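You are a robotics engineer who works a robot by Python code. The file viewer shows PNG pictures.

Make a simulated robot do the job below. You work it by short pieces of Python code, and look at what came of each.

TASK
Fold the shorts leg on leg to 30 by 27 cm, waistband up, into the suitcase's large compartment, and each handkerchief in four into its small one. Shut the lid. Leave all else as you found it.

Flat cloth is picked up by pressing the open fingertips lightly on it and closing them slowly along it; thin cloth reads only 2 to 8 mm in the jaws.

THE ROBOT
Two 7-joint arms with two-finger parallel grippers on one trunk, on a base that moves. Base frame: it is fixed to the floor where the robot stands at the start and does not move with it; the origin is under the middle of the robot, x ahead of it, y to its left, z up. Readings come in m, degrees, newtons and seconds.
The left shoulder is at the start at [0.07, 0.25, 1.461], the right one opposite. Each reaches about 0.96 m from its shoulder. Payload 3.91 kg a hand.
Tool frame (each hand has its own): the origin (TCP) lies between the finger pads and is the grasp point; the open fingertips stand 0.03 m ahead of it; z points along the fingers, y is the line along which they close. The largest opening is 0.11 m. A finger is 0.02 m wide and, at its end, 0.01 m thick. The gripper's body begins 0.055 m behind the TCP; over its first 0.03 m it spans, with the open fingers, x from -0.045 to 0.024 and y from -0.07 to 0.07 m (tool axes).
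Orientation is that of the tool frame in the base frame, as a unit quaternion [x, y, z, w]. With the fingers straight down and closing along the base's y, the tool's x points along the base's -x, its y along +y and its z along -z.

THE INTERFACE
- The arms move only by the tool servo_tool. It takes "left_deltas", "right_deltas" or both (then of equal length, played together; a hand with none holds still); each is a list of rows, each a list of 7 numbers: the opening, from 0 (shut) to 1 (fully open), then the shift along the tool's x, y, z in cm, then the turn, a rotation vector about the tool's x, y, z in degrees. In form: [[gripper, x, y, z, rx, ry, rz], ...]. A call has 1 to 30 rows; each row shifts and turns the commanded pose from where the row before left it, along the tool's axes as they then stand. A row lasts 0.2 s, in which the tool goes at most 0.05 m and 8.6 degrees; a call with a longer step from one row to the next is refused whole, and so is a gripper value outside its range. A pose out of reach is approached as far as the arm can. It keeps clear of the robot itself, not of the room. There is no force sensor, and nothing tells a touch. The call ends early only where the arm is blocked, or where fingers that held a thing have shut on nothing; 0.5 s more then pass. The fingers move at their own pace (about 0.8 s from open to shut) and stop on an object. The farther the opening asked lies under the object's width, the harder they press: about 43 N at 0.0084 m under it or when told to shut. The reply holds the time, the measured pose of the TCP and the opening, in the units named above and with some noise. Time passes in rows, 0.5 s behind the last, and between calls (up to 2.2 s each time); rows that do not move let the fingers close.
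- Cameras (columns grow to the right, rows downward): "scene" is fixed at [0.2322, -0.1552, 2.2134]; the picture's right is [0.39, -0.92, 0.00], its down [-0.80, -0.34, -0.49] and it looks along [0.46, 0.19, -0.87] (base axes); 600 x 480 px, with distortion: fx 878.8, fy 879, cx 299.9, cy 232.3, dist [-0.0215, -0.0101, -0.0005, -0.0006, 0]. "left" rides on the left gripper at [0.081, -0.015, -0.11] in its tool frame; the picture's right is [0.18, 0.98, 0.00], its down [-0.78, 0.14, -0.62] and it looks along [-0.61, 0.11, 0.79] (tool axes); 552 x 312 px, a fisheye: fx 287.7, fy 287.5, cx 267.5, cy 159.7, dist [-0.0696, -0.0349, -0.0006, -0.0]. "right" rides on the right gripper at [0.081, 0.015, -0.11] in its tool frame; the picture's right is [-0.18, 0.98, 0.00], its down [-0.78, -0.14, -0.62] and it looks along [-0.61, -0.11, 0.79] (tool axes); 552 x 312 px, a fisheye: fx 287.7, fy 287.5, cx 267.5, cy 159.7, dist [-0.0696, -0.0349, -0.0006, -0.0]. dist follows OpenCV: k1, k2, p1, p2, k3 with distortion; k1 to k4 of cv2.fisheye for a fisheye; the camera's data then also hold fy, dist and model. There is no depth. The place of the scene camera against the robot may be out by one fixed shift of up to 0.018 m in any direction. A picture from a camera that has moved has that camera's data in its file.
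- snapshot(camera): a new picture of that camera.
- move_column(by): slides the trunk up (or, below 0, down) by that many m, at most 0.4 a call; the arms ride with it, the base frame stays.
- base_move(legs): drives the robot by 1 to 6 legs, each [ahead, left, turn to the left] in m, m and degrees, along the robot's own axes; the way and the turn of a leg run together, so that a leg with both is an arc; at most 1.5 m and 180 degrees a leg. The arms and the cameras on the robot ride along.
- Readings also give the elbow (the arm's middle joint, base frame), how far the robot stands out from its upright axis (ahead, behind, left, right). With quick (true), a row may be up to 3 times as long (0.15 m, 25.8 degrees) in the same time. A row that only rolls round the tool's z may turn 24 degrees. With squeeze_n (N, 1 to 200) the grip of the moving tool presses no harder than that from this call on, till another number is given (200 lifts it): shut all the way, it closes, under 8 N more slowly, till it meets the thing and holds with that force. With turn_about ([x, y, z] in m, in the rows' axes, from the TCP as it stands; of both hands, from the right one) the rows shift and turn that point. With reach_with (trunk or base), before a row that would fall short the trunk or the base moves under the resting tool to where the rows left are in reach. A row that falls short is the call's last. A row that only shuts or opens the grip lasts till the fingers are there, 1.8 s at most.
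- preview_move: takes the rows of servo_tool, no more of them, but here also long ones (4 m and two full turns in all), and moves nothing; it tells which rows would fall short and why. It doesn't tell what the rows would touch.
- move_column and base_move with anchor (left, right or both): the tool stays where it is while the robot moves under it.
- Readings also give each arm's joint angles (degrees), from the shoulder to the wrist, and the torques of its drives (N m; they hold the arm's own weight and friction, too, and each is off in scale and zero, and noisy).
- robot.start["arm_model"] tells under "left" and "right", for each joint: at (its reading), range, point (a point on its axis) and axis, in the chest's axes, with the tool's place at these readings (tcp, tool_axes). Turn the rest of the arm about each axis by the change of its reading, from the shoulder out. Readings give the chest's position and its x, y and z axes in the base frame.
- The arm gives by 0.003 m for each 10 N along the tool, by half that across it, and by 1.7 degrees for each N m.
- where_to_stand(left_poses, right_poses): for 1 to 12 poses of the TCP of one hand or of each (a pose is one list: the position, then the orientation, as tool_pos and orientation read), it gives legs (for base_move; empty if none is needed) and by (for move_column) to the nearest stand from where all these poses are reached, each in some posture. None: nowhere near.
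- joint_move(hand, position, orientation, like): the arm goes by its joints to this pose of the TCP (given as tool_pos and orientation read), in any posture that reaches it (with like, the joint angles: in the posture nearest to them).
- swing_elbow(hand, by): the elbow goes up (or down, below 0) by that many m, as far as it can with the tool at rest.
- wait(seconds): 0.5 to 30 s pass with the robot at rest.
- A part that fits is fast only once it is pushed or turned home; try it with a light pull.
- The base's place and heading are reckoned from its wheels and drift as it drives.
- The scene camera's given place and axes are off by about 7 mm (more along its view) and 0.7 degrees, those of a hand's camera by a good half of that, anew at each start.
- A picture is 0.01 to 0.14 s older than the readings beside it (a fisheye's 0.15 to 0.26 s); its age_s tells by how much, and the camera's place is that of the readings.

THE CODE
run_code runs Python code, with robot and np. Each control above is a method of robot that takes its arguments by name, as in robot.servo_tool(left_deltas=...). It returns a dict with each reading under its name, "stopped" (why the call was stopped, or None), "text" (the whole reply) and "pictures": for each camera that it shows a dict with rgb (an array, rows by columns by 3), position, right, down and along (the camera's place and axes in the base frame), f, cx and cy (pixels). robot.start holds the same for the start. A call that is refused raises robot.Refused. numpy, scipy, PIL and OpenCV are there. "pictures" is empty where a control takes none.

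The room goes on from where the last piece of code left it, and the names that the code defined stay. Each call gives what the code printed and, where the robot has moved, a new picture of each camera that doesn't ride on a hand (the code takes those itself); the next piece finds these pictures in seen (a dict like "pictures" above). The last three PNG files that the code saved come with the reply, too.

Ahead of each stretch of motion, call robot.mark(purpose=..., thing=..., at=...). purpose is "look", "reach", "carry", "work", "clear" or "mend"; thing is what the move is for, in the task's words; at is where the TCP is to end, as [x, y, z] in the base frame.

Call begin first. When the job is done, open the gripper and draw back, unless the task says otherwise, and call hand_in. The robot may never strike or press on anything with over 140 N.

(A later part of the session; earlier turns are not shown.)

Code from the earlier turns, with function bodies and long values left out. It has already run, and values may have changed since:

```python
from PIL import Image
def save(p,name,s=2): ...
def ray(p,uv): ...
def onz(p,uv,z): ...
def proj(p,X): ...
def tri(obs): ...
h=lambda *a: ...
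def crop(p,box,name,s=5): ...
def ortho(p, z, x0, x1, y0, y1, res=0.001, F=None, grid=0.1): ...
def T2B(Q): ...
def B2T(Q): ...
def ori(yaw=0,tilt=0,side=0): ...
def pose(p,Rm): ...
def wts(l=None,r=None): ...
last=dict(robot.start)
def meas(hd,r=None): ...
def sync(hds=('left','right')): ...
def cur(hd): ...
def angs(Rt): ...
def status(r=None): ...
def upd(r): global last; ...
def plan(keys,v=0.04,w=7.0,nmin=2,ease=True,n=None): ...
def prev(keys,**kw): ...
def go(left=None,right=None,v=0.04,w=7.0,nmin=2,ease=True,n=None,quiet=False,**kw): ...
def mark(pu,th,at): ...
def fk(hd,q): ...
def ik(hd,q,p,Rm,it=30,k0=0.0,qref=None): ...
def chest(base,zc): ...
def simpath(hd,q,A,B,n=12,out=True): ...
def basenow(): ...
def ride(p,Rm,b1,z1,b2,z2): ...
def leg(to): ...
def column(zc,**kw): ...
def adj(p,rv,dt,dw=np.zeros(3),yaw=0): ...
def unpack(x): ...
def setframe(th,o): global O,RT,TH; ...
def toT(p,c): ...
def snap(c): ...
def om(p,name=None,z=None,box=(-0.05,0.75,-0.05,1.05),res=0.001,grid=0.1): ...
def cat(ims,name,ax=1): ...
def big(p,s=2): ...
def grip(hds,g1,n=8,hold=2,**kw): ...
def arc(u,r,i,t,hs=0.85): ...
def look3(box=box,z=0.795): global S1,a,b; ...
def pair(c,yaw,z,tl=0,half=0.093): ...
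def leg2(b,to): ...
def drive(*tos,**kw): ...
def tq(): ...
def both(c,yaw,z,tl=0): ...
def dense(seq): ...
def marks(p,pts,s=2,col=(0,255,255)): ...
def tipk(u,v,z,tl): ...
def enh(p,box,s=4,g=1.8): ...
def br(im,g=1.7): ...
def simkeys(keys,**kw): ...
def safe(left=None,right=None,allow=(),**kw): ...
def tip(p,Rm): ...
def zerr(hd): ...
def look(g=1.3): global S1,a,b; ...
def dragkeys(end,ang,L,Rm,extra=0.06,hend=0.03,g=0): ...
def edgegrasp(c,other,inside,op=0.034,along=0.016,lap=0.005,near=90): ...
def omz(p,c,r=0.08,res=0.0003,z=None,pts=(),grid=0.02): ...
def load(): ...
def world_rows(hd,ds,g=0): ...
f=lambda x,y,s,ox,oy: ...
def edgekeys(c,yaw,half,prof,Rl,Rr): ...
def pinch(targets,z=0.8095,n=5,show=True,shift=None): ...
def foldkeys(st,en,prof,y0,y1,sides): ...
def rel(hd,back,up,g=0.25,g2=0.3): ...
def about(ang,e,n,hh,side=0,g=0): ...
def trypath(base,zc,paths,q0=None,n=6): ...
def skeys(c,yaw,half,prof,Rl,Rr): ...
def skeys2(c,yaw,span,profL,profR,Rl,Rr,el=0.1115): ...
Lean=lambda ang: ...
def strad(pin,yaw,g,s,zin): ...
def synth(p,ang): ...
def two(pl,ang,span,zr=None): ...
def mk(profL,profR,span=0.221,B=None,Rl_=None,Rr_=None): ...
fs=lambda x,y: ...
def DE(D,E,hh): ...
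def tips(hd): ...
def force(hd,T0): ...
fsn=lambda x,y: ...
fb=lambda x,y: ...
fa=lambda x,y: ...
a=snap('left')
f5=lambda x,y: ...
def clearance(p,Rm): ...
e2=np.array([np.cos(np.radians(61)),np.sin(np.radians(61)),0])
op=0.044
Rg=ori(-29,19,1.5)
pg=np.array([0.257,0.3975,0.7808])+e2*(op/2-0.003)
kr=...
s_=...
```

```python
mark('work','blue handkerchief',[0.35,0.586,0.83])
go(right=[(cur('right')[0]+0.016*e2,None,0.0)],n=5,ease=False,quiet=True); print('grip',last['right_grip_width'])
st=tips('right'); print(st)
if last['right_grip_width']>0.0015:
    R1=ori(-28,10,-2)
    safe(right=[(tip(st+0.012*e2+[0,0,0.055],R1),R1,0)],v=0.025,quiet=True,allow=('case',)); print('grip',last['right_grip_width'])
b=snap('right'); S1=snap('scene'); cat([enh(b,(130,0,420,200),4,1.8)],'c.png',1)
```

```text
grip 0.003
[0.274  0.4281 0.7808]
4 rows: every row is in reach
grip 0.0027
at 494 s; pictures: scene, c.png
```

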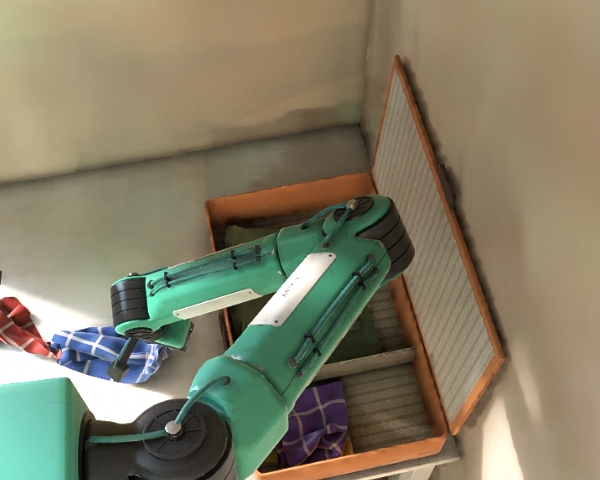

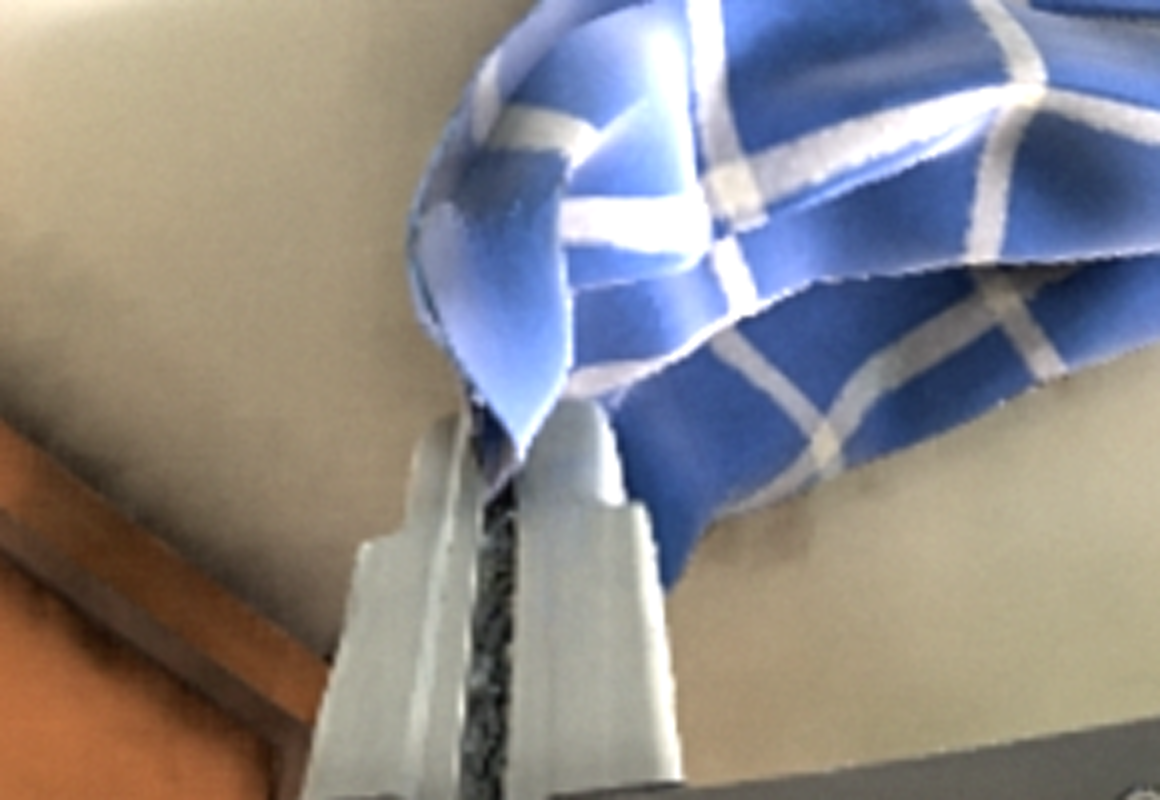

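```python
mid=np.array([0.253,0.54,0.783]); eF=np.array([0.443,0.896,0]); dF=np.array([0.896,-0.443,0])
prof=[(-0.05,0.082,ori(-27,6,-6)),(-0.005,0.098,ori(-26,4,-11)),(0.045,0.086,ori(-26,2,-17)),(0.078,0.052,ori(-26,0,-22)),(0.089,0.027,ori(-26,0,-25))]
kr=[(tip(mid+E*eF+0.067*dF+[0,0,hh],R_),R_,0) for E,hh,R_ in prof]
RL=ori(55,-5,0); p0=tips('left'); p1=np.array([0.50,0.885,0.93])
kl=[(tip(p0+(p1-p0)*s,RL),RL,0.3+0.6*s) for s in (0.35,0.65,0.88,0.97,1.0)]
safe(left=kl,right=kr,v=0.026)
look(1.2); om(S1,'o.png',box=(0.1,0.6,0.3,0.8),res=0.0006,grid=0.05)
```

```text
13 rows: every row is in reach
left T [0.5006 0.8862 0.9607] ang [55.1 -5.4  0.2] err mm [-0.9 -0.9  0.8] grip 0.097 elbow [0.25 1.15 1.25] q [74.5, 45.1, -93.5, 87.1, -95.2, 74.1, -78.6]
right T [0.3584 0.6002 0.8362] ang [-26.    0.1 -24.7] err mm [ 0.4 -1.2 -1. ] grip 0.0027 elbow [0.29 0.36 1.19] q [70.0, 4.7, -113.0, 75.7, 79.0, -86.6, 99.7]
base [-0.1389  0.6539] -3.8 chest z 1.3318 out [0.69, 0.29, 0.6, 0.34] t 498.1 stopped None
at 498 s; pictures: scene, a.png, o.png
```

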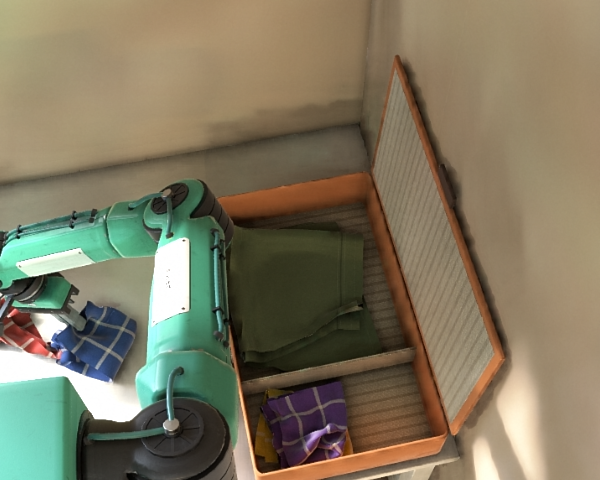

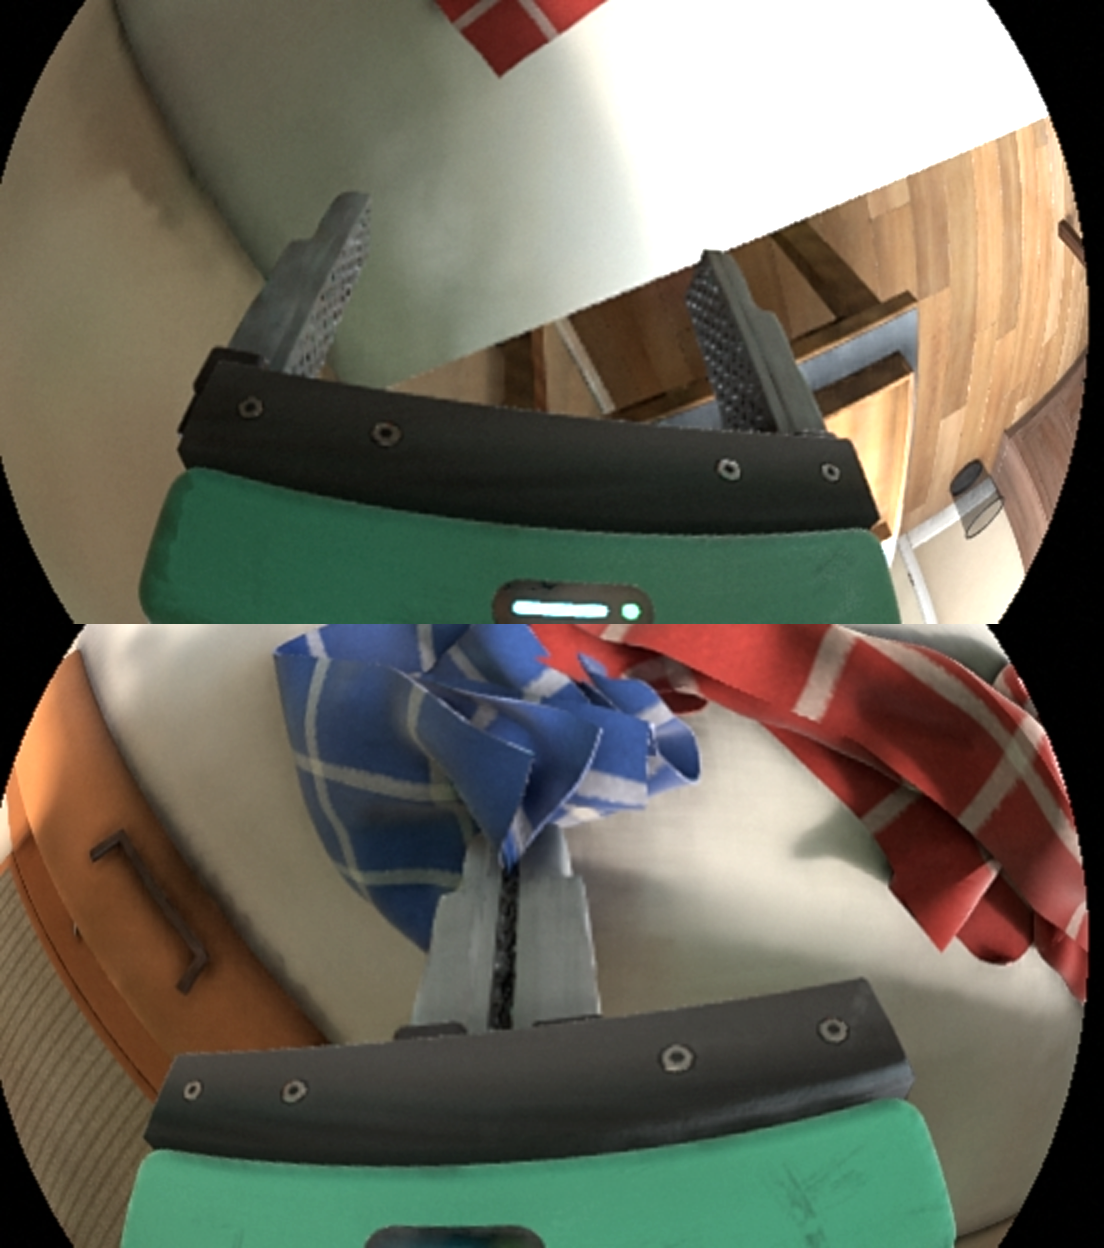

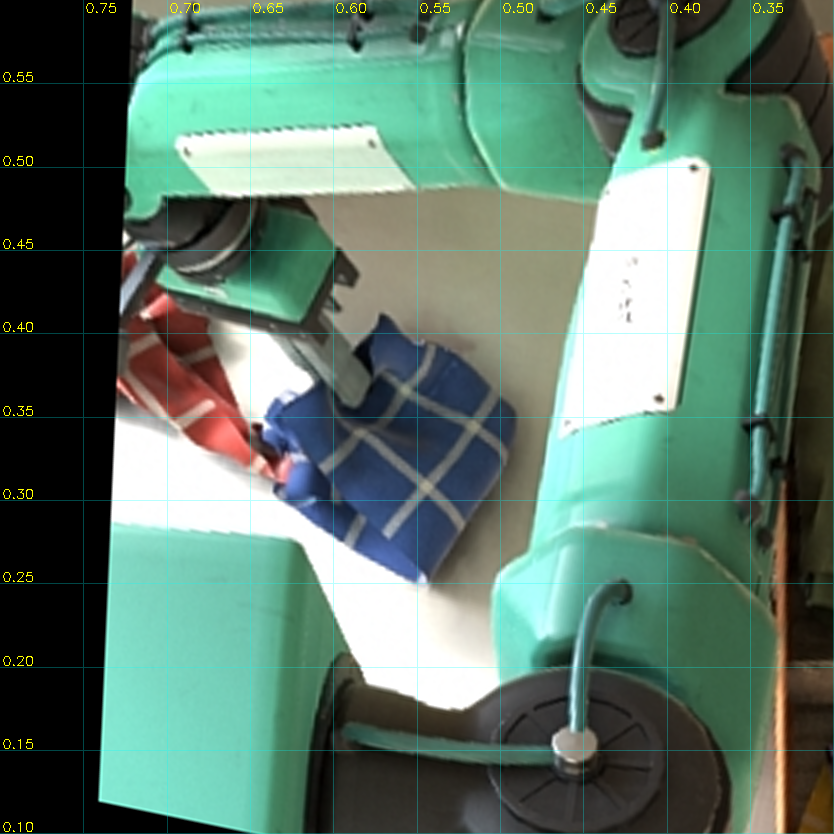

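```python
RR=cur('right')[1]; p1=tips('right')+np.array([-0.011,0.009,-0.002])
R2_=ori(-15,0,-10); R3_=ori(10,5,0)
kr=[(tip(p1,RR),RR,0),(tip(p1+[0.001,0.003,0.002],RR),RR,0.22),(tip(p1-0.045*RR[:,2],RR),RR,0.3),(tip([0.35,0.63,0.92],R3_),R3_,0.6)]
mark('clear','blue handkerchief',kr[-1][0])
go(right=kr[:1],v=0.02,quiet=True)
safe(right=kr[1:],v=0.025)
look(1.2); om(S1,'o.png',box=(0.1,0.6,0.3,0.8),res=0.0006,grid=0.05)
```

```text
10 rows: every row is in reach
left T [0.5006 0.8859 0.9609] ang [55.1 -5.4  0.3] err mm [-0.9 -1.3  1. ] grip 0.097 elbow [0.25 1.15 1.25] q [74.6, 45.1, -93.5, 87.2, -95.1, 74.2, -78.7]
right T [0.3474 0.6285 0.9492] ang [10.   5.   0.1] err mm [ 0.  -1.1 -0.7] grip 0.0648 elbow [0.29 0.27 1.26] q [79.8, 17.4, -107.7, 104.1, 69.5, -71.4, 78.2]
base [-0.1389  0.6539] -3.8 chest z 1.3306 out [0.69, 0.29, 0.6, 0.42] t 501.5 stopped None
at 502 s; pictures: scene, a.png, o.png
```

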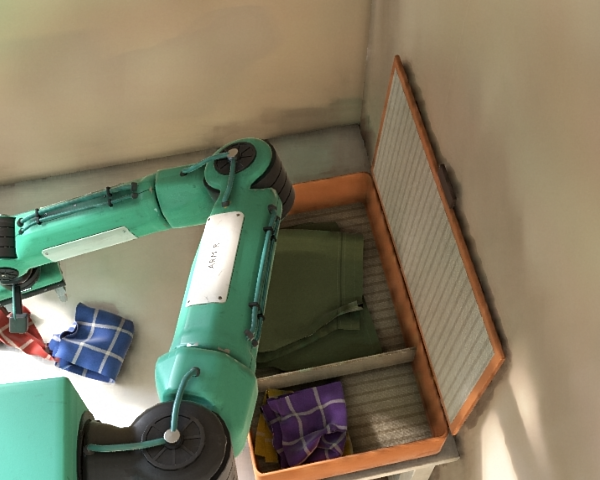

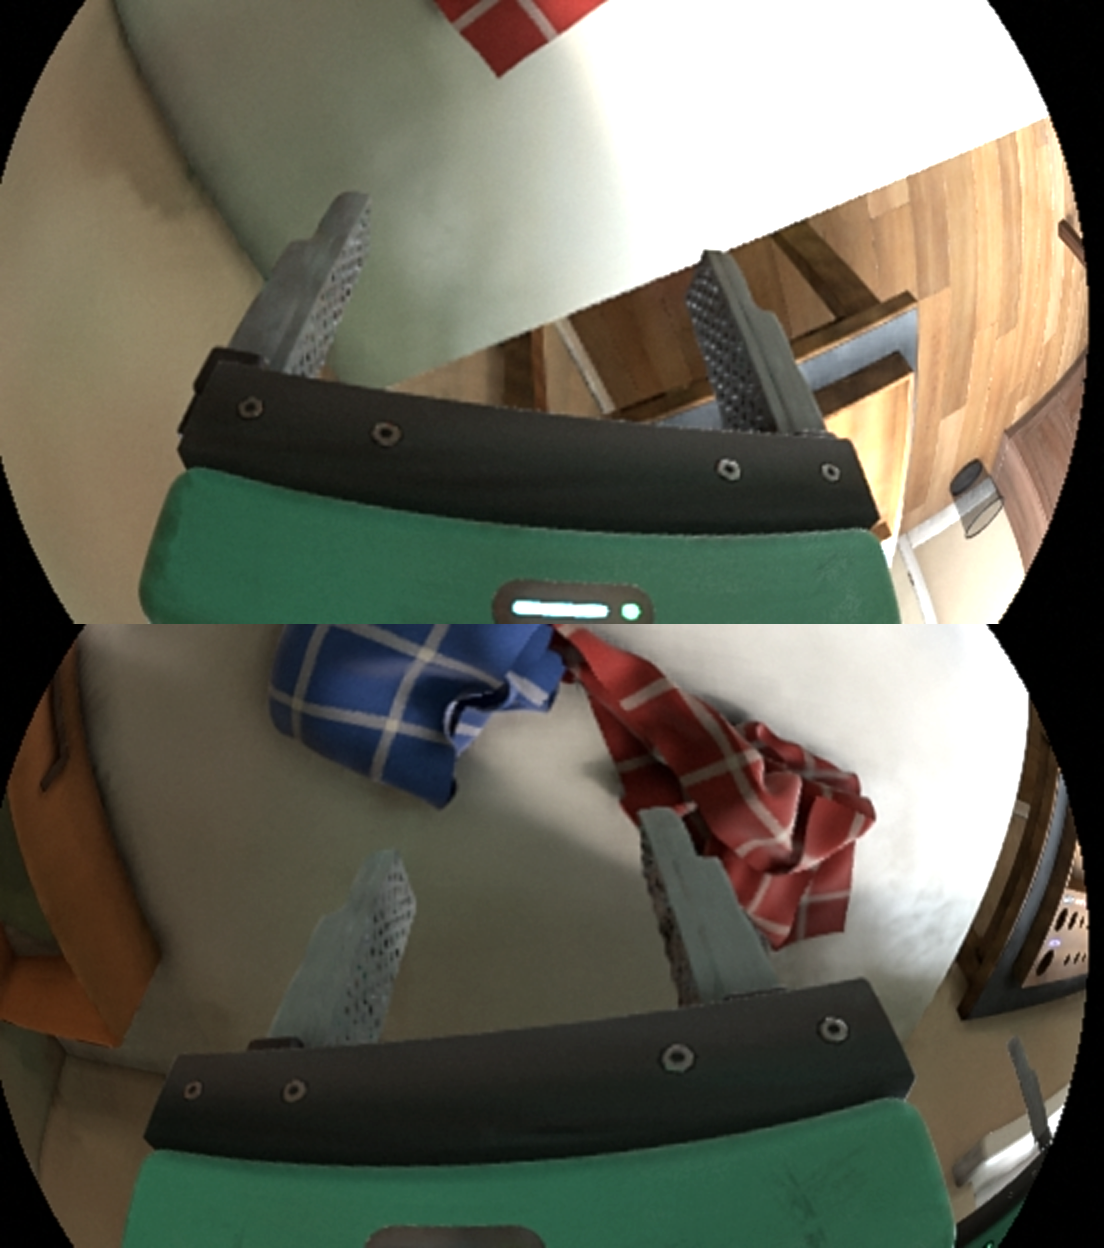

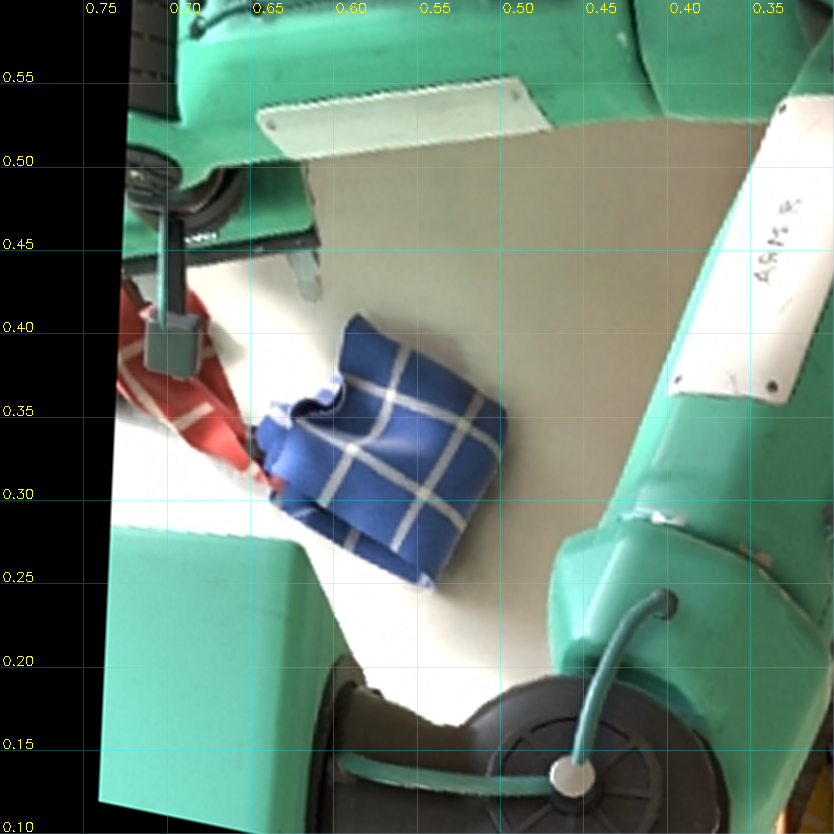

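```python
cat([enh(b,(270,0,450,175),6,1.4),om(b,box=(0.28,0.58,0.6,0.92),res=0.0004,grid=0.05,z=0.79)],'c.png',1) if False else None
Image.fromarray(enh(b,(270,0,450,175),6,1.4)).save('c.png')
Image.fromarray(br(om(b,box=(0.28,0.58,0.6,0.92),res=0.0004,grid=0.05,z=0.79),1.3)).save('d.png')
for q in [(500,76),(557,37),(455,25)]: print(onz(a,np.array([h(*q)]),0.782)[0])
```

```text
[0.5022 0.8515 0.782 ]
[0.4665 0.8443 0.782 ]
[0.5105 0.815  0.782 ]
at 502 s; pictures: c.png, d.png
```

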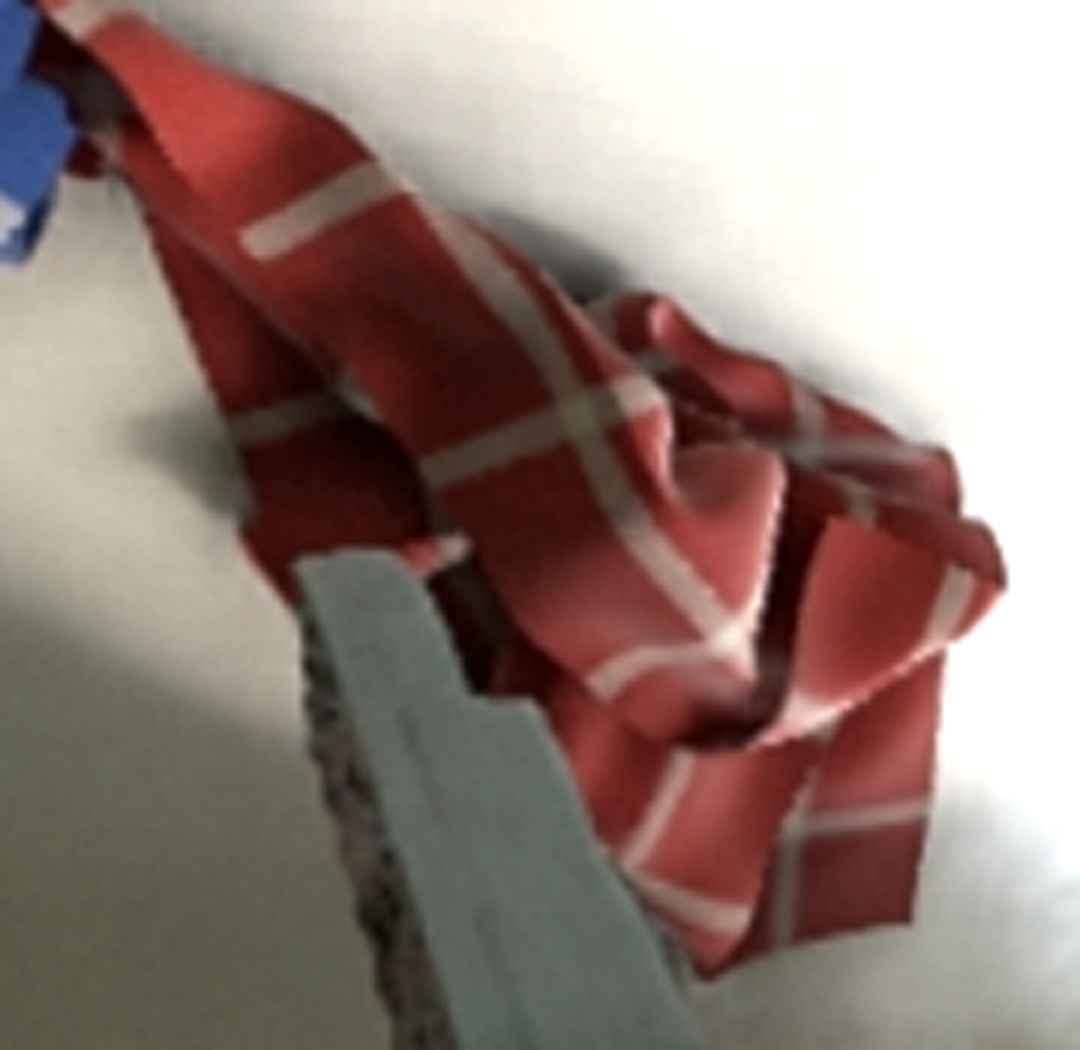

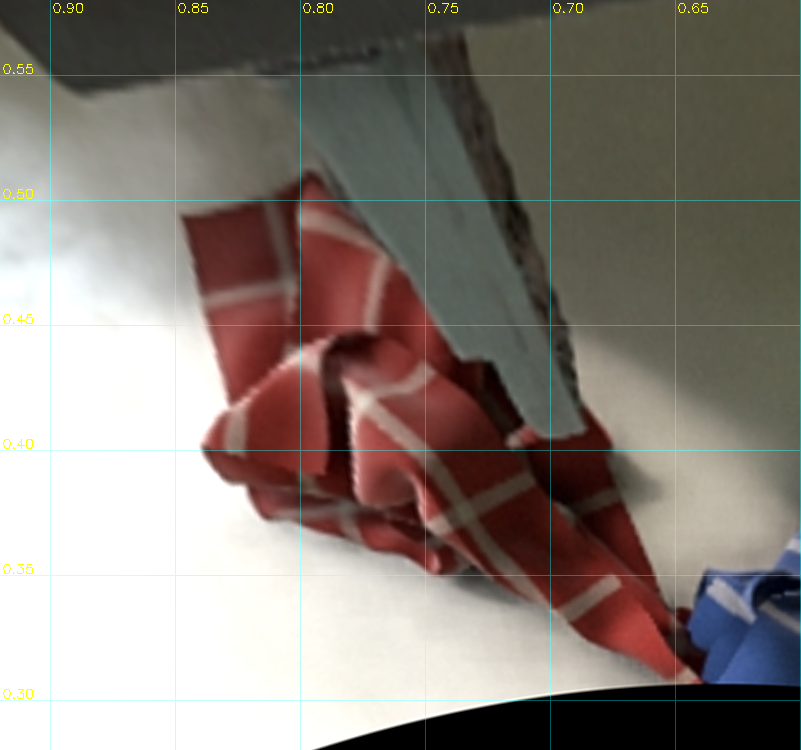

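```python
b0=b
kl=[(tip([0.52,0.885,0.925],ori(125,3,0)),ori(125,3,0),0.6),(tip([0.525,0.865,0.90],ori(185,15,0)),ori(185,15,0),0.45),(tip([0.52,0.86,0.885],ori(191,18,0)),ori(191,18,0),0.45)]
kr=[(tip([0.345,0.66,0.92],ori(35,6,-2)),ori(35,6,-2),0.55),(tip([0.355,0.73,0.905],ori(60,8,-5)),ori(60,8,-5),0.5),(tip([0.37,0.775,0.885],ori(76,8,-6)),ori(76,8,-6),0.45)]
mark('reach','red handkerchief',kr[-1][0])
safe(left=kl,right=kr,v=0.035,w=8.2)
look(1.2)
```

```text
20 rows: every row is in reach
left T [0.5282 0.8606 0.914 ] ang [-169.2   18.2   -0.2] err mm [-0.9 -1.2  0.5] grip 0.0495 elbow [0.29 1.07 1.21] q [69.6, 31.6, -89.7, 63.6, -87.9, 85.5, 46.0]
right T [0.366  0.7704 0.9133] ang [76.   8.1 -6. ] err mm [ 0.  -1.3 -1.2] grip 0.0498 elbow [0.31 0.41 1.25] q [79.2, -2.3, -112.9, 85.9, 71.0, -60.8, 16.0]
base [-0.139   0.6539] -3.8 chest z 1.3314 out [0.78, 0.29, 0.52, 0.31] t 506.1 stopped None
at 506 s; pictures: scene, a.png
```

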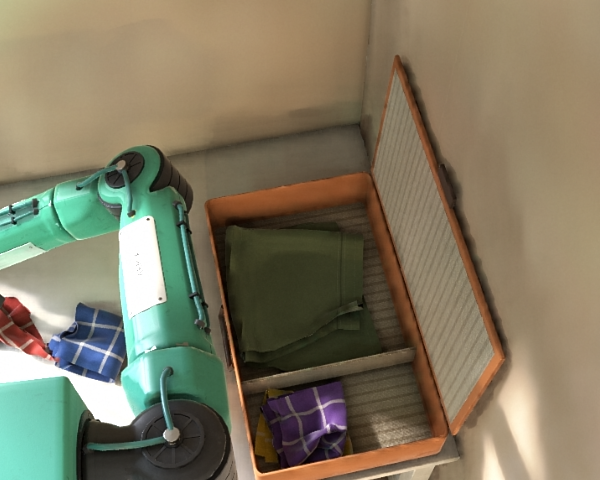

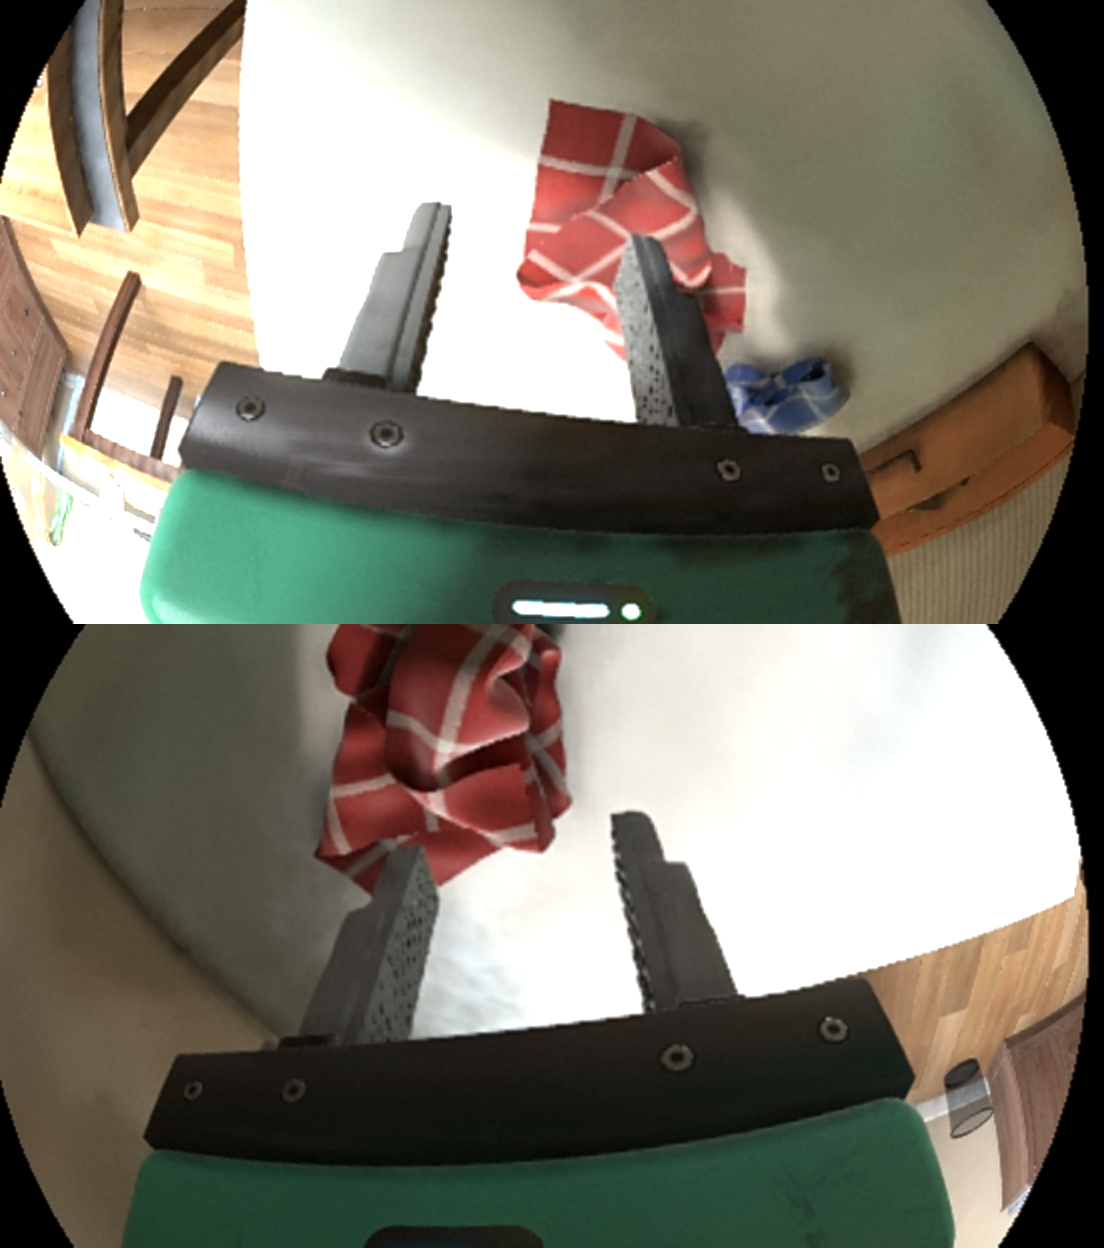

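```python
cat([enh(b,(150,0,300,140),7,1.5),enh(a,(250,40,380,180),7,1.0)],'c.png',1)
```

```text
at 506 s; pictures: c.png
```

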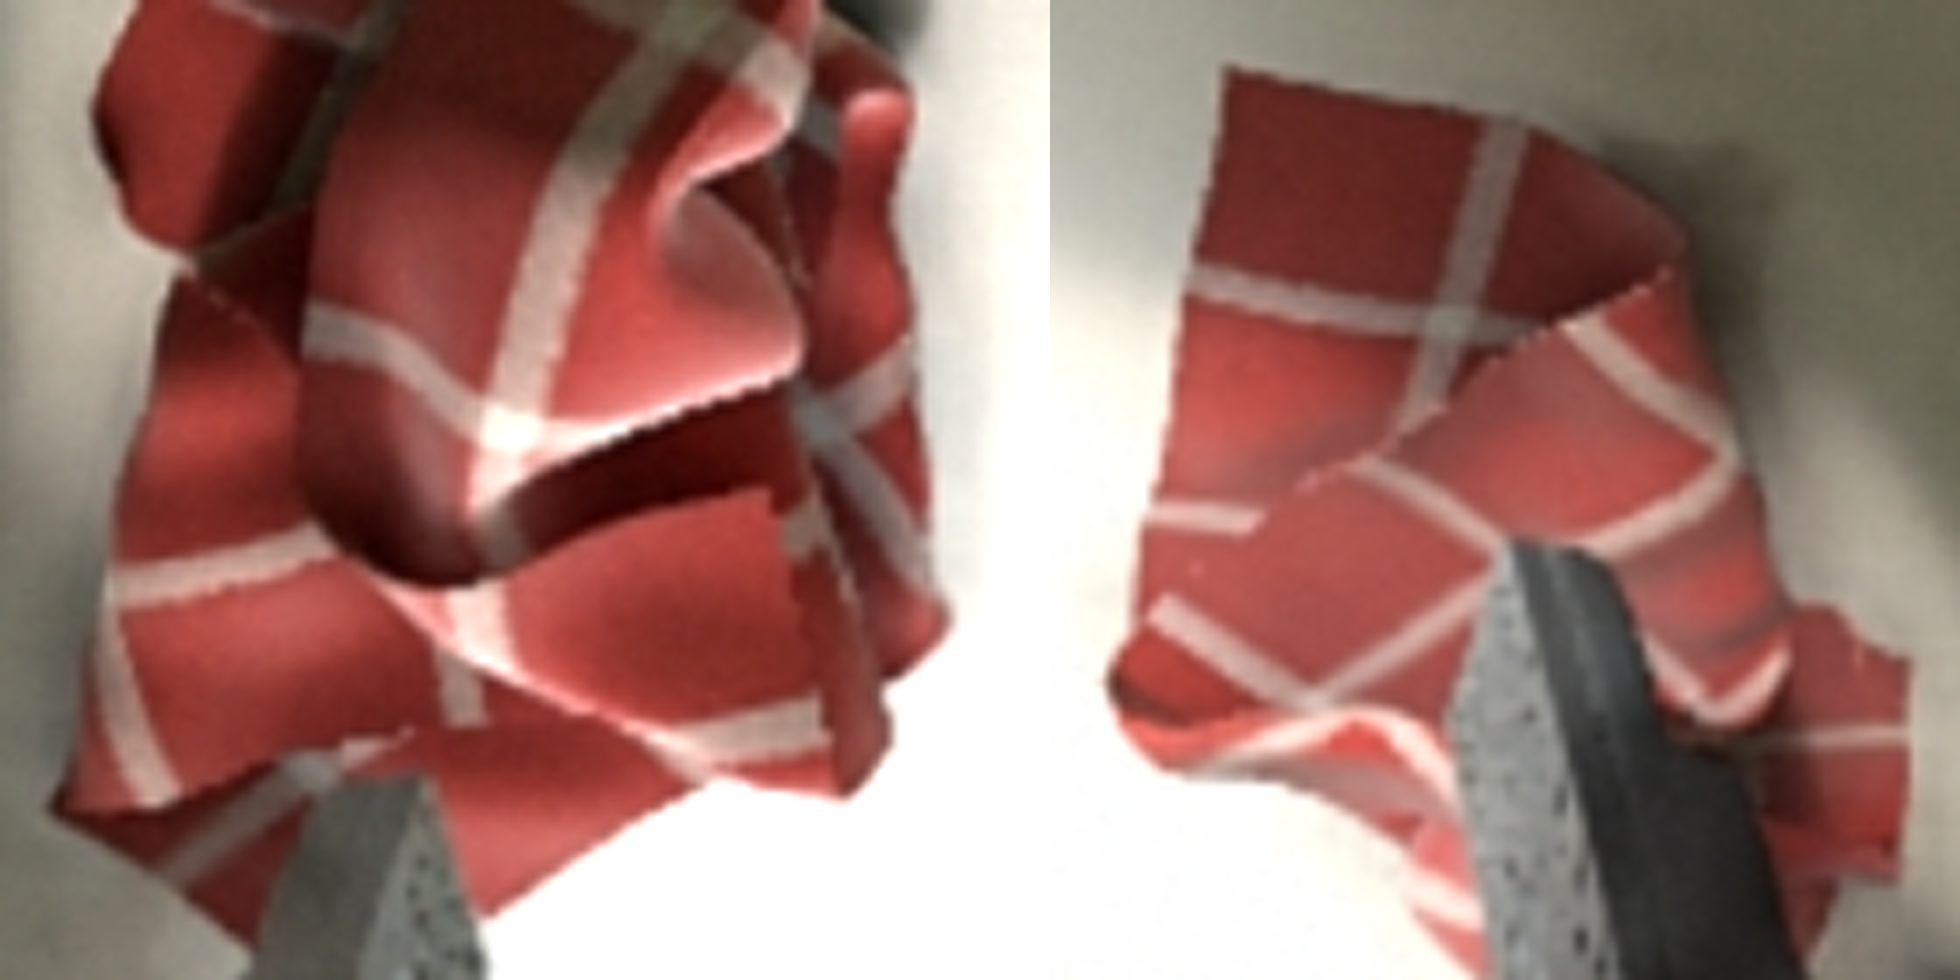

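```python
f0=lambda x,y:(270+x/6,y/6); f1=lambda x,y:(150+x/7,y/7); f2=lambda x,y:(250+(x-1050)/7,40+y/7)
for nm,p1,p2 in [('R1',(830,520),(770,490)),('hem12 .03',(957,570),(820,720)),('hem01 .23',(797,700),(475,588)),('fold tip',(1003,585),(850,797)),('.18,.03',(725,640),(510,435)),('hem .18',(595,690),(303,330)),('ridge end',(778,460),(800,350)),('low cross',(805,440),(820,420)),('stripe/fold',(935,635),(680,750))]:
    X,res=tri([(b0,f0(*p1)),(b,f1(*p2))]); print(nm,X.round(3),np.round(res,1).tolist())
print('R2',[onz(a,np.array([f2(*q)]),0.782)[0].round(3) for q in [(1227,67),(1187,275),(1150,515),(1505,120)]])
print('cross', [onz(a,np.array([f2(1315,700)]),z)[0].round(3) for z in (0.785,0.795,0.805)])
```

```text
R1 [0.388 0.785 0.798] [[-0.7, 0.3], [1.0, 0.5]]
hem12 .03 [0.399 0.824 0.791] [[-0.8, 0.2], [1.0, 0.7]]
hem01 .23 [0.414 0.774 0.822] [[-1.6, 1.6], [3.1, 0.5]]
fold tip [0.4   0.837 0.792] [[-0.7, 0.1], [0.8, 0.7]]
.18,.03 [0.404 0.759 0.817] [[-0.7, 0.6], [1.3, 0.3]]
hem .18 [0.422 0.739 0.81 ] [[-0.9, 1.2], [2.1, 0.0]]
ridge end [0.375 0.768 0.804] [[-1.1, 0.7], [1.8, 0.8]]
low cross [0.387 0.793 0.767] [[-1.3, 0.7], [1.9, 0.9]]
stripe/fold [0.421 0.828 0.783] [[-1.9, 1.1], [2.9, 1.2]]
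R2 [array([0.503, 0.854, 0.782]), array([0.467, 0.846, 0.782]), array([0.419, 0.834, 0.782]), array([0.51 , 0.818, 0.782])]
cross [array([0.391, 0.793, 0.785]), array([0.402, 0.798, 0.795]), array([0.414, 0.803, 0.805])]
at 506 s; pictures: none, as the robot has not moved
```

```python
for nm,p0_,p1_,p2_ in [('s.08',(745,920),(160,800),(1575,325)),('s.08 cross',(630,870),(110,592),(1730,452)),('R2 cross',(792,830),(312,770),(1450,325)),('R2 s.03',(783,945),(165,880),(1505,120)),('.18,.03',(725,640),(510,435),(1720,712))]:
    print(nm,[ (X.round(3).tolist(),round(float(np.abs(res).max()),1)) for X,res in (tri([(b0,f0(*p0_)),(b,f1(*p1_))]),tri([(a,f2(*p2_)),(b,f1(*p1_))]),tri([(a,f2(*p2_)),(b0,f0(*p0_))]))])
```

```text
s.08 [([0.49, 0.796, 0.797], 1.8), ([0.492, 0.798, 0.795], 1.8), ([0.49, 0.799, 0.794], 0.0)]
s.08 cross [([0.471, 0.762, 0.802], 1.7), ([0.479, 0.765, 0.793], 1.3), ([0.478, 0.767, 0.792], 0.4)]
R2 cross [([0.474, 0.809, 0.784], 1.7), ([0.476, 0.809, 0.783], 1.0), ([0.474, 0.81, 0.782], 0.6)]
R2 s.03 [([0.5, 0.81, 0.795], 2.1), ([0.511, 0.818, 0.784], 1.5), ([0.509, 0.819, 0.782], 0.9)]
.18,.03 [([0.404, 0.759, 0.817], 1.3), ([0.423, 0.752, 0.799], 16.8), ([0.424, 0.755, 0.802], 14.7)]
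at 506 s; pictures: none, as the robot has not moved
```

```python
Rg=ori(80,-5,-3); op=0.044; pg=np.array([0.404,0.792,0.7955])
kr=[(tip(pg+[-0.006,-0.003,0.045],Rg),Rg,op/0.11),(tip(pg,Rg),Rg,op/0.11)]
RL1=ori(236,10,-10); RL2=ori(281,0,-18); print(RL2[:,2])
kl=[(tip([0.53,0.855,0.88],RL1),RL1,0.35),(tip([0.525,0.845,0.86],RL2),RL2,0.31)]
print(simkeys(dict(left=kl,right=kr),v=0.022,w=8.2)); r=prev(dict(left=kl,right=kr),v=0.022,w=8.2)
```

```text
[-0.3033 -0.059  -0.9511]
{'left': {'minv': np.float64(1.037), 'minz': np.float64(1.195), 'err': np.float64(0.0), 'q': [68.0, 26.0, -90.0, 55.0, -88.0, 84.0, 132.0], 'bad': []}, 'right': {'minv': np.float64(0.416), 'minz': np.float64(1.187), 'err': np.float64(0.0), 'q': [69.0, -17.0, -116.0, 51.0, 81.0, -67.0, -8.0], 'bad': []}}
13 rows: every row is in reach
at 506 s; pictures: scene
```

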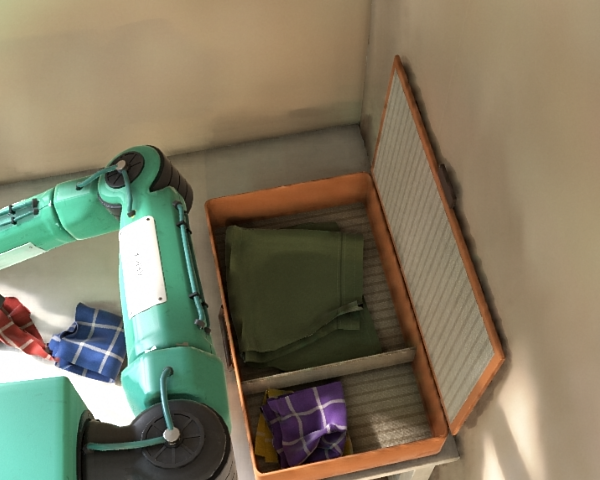

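```python
mark('reach','red handkerchief',kr[-1][0])
go(left=kl,right=kr,v=0.022,w=8.2)
pre=snap('right'); a=snap('left'); cat([enh(pre,(160,10,380,200),4,1.6),enh(a,(170,10,440,200),4,1.2)],'c.png',1)
```

```text
left T [0.5334 0.8454 0.8897] ang [-78.8  -0.1 -18.1] err mm [-0.7 -1.4  1.2] grip 0.0355 elbow [0.29 1.05 1.2 ] q [68.0, 28.2, -89.9, 59.1, -88.6, 83.7, 135.0]
right T [0.4034 0.794  0.8249] ang [80.  -4.9 -3.1] err mm [ 0.5 -0.8 -0.4] grip 0.0437 elbow [0.27 0.5  1.19] q [69.3, -15.9, -116.2, 54.5, 80.1, -66.8, -5.5]
base [-0.1389  0.6539] -3.8 chest z 1.332 out [0.78, 0.29, 0.49, 0.32] t 509.2 stopped None
at 509 s; pictures: scene, c.png
```

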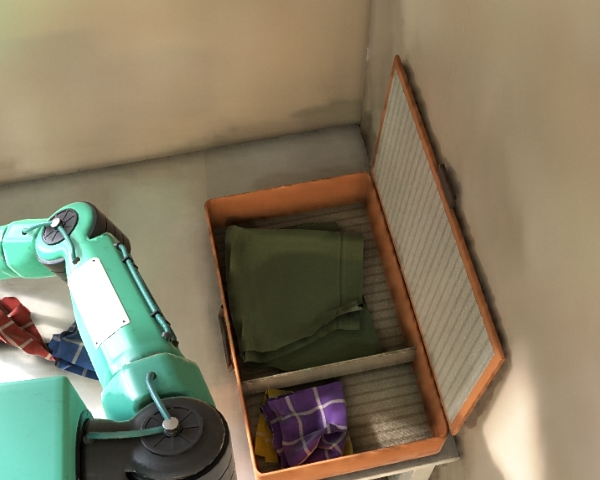

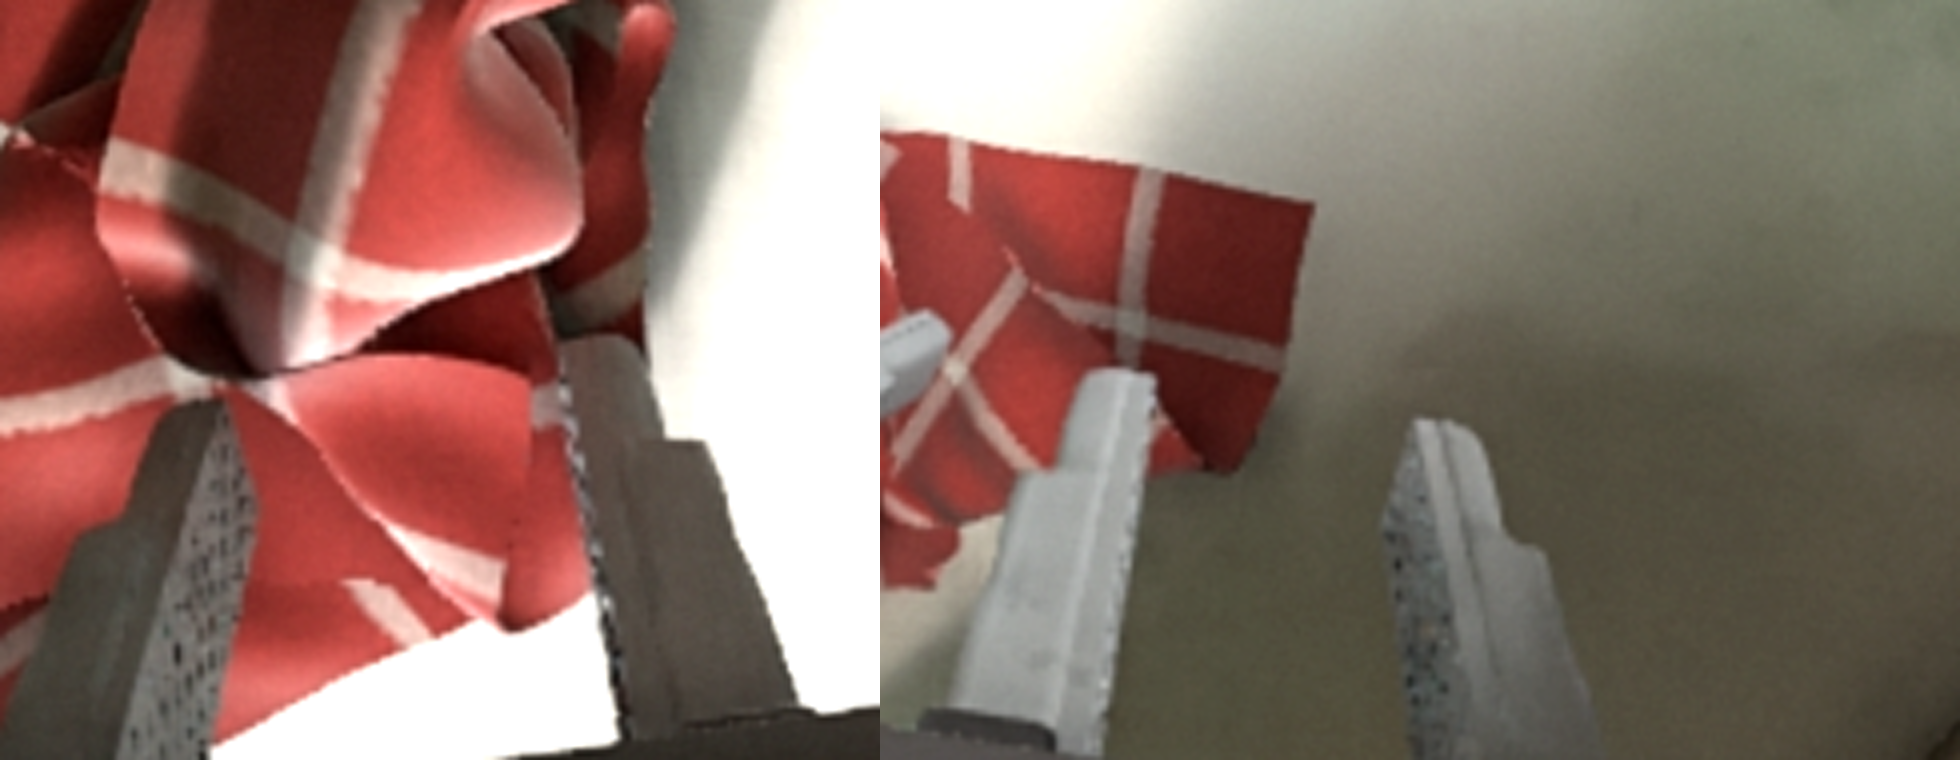

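```python
f3=lambda x,y:(160+x/4,10+y/4)
for nm,p1,p3,p0_ in [('R1',(770,490),(530,376),(830,520)),('hem12 .03',(820,720),(503,578),(957,570)),('hem01 .23',(475,588),(258,380),(797,700)),('under stripe',(800,525),(545,405),(862,508)),('.18,.03',(510,435),(312,262),(725,640))]:
    print(nm,[ (X.round(3).tolist(),round(float(np.abs(res).max()),1)) for X,res in (tri([(pre,f3(*p3)),(b,f1(*p1))]),tri([(pre,f3(*p3)),(b0,f0(*p0_))]))])
```

```text
R1 [([0.386, 0.783, 0.804], 1.4), ([0.387, 0.786, 0.799], 0.1)]
hem12 .03 [([0.405, 0.83, 0.777], 2.1), ([0.402, 0.827, 0.785], 3.4)]
hem01 .23 [([0.402, 0.759, 0.85], 1.8), ([0.406, 0.766, 0.834], 6.7)]
under stripe [([0.386, 0.789, 0.802], 0.3), ([0.386, 0.794, 0.795], 1.7)]
.18,.03 [([0.401, 0.755, 0.826], 0.7), ([0.402, 0.757, 0.821], 1.1)]
at 509 s; pictures: none, as the robot has not moved
```

```python
go(right=[(cur('right')[0]+[0,0,-0.002],None,0.0)],n=4,ease=False,quiet=True); print(last['right_grip_width'],load())
post=snap('right')
if last['right_grip_width']>0.0013:
    R1_=ori(62,-3,-4)
    mark('work','red handkerchief',[0.35,0.76,0.92])
    safe(right=[(tip([0.398,0.789,0.835],ori(76,-5,-3)),ori(76,-5,-3),0),(tip([0.365,0.765,0.885],R1_),R1_,0)],v=0.022,quiet=True); print(last['right_grip_width'])
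look(1.2); cat([enh(post,(160,10,380,200),4,1.6)],'c.png',1)
```

```text
0.002 {'left': [-0.6, -1.4, 0.9], 'right': [0.4, -0.4, -0.6]}
7 rows: every row is in reach
0.002
at 518 s; pictures: scene, a.png, c.png
```

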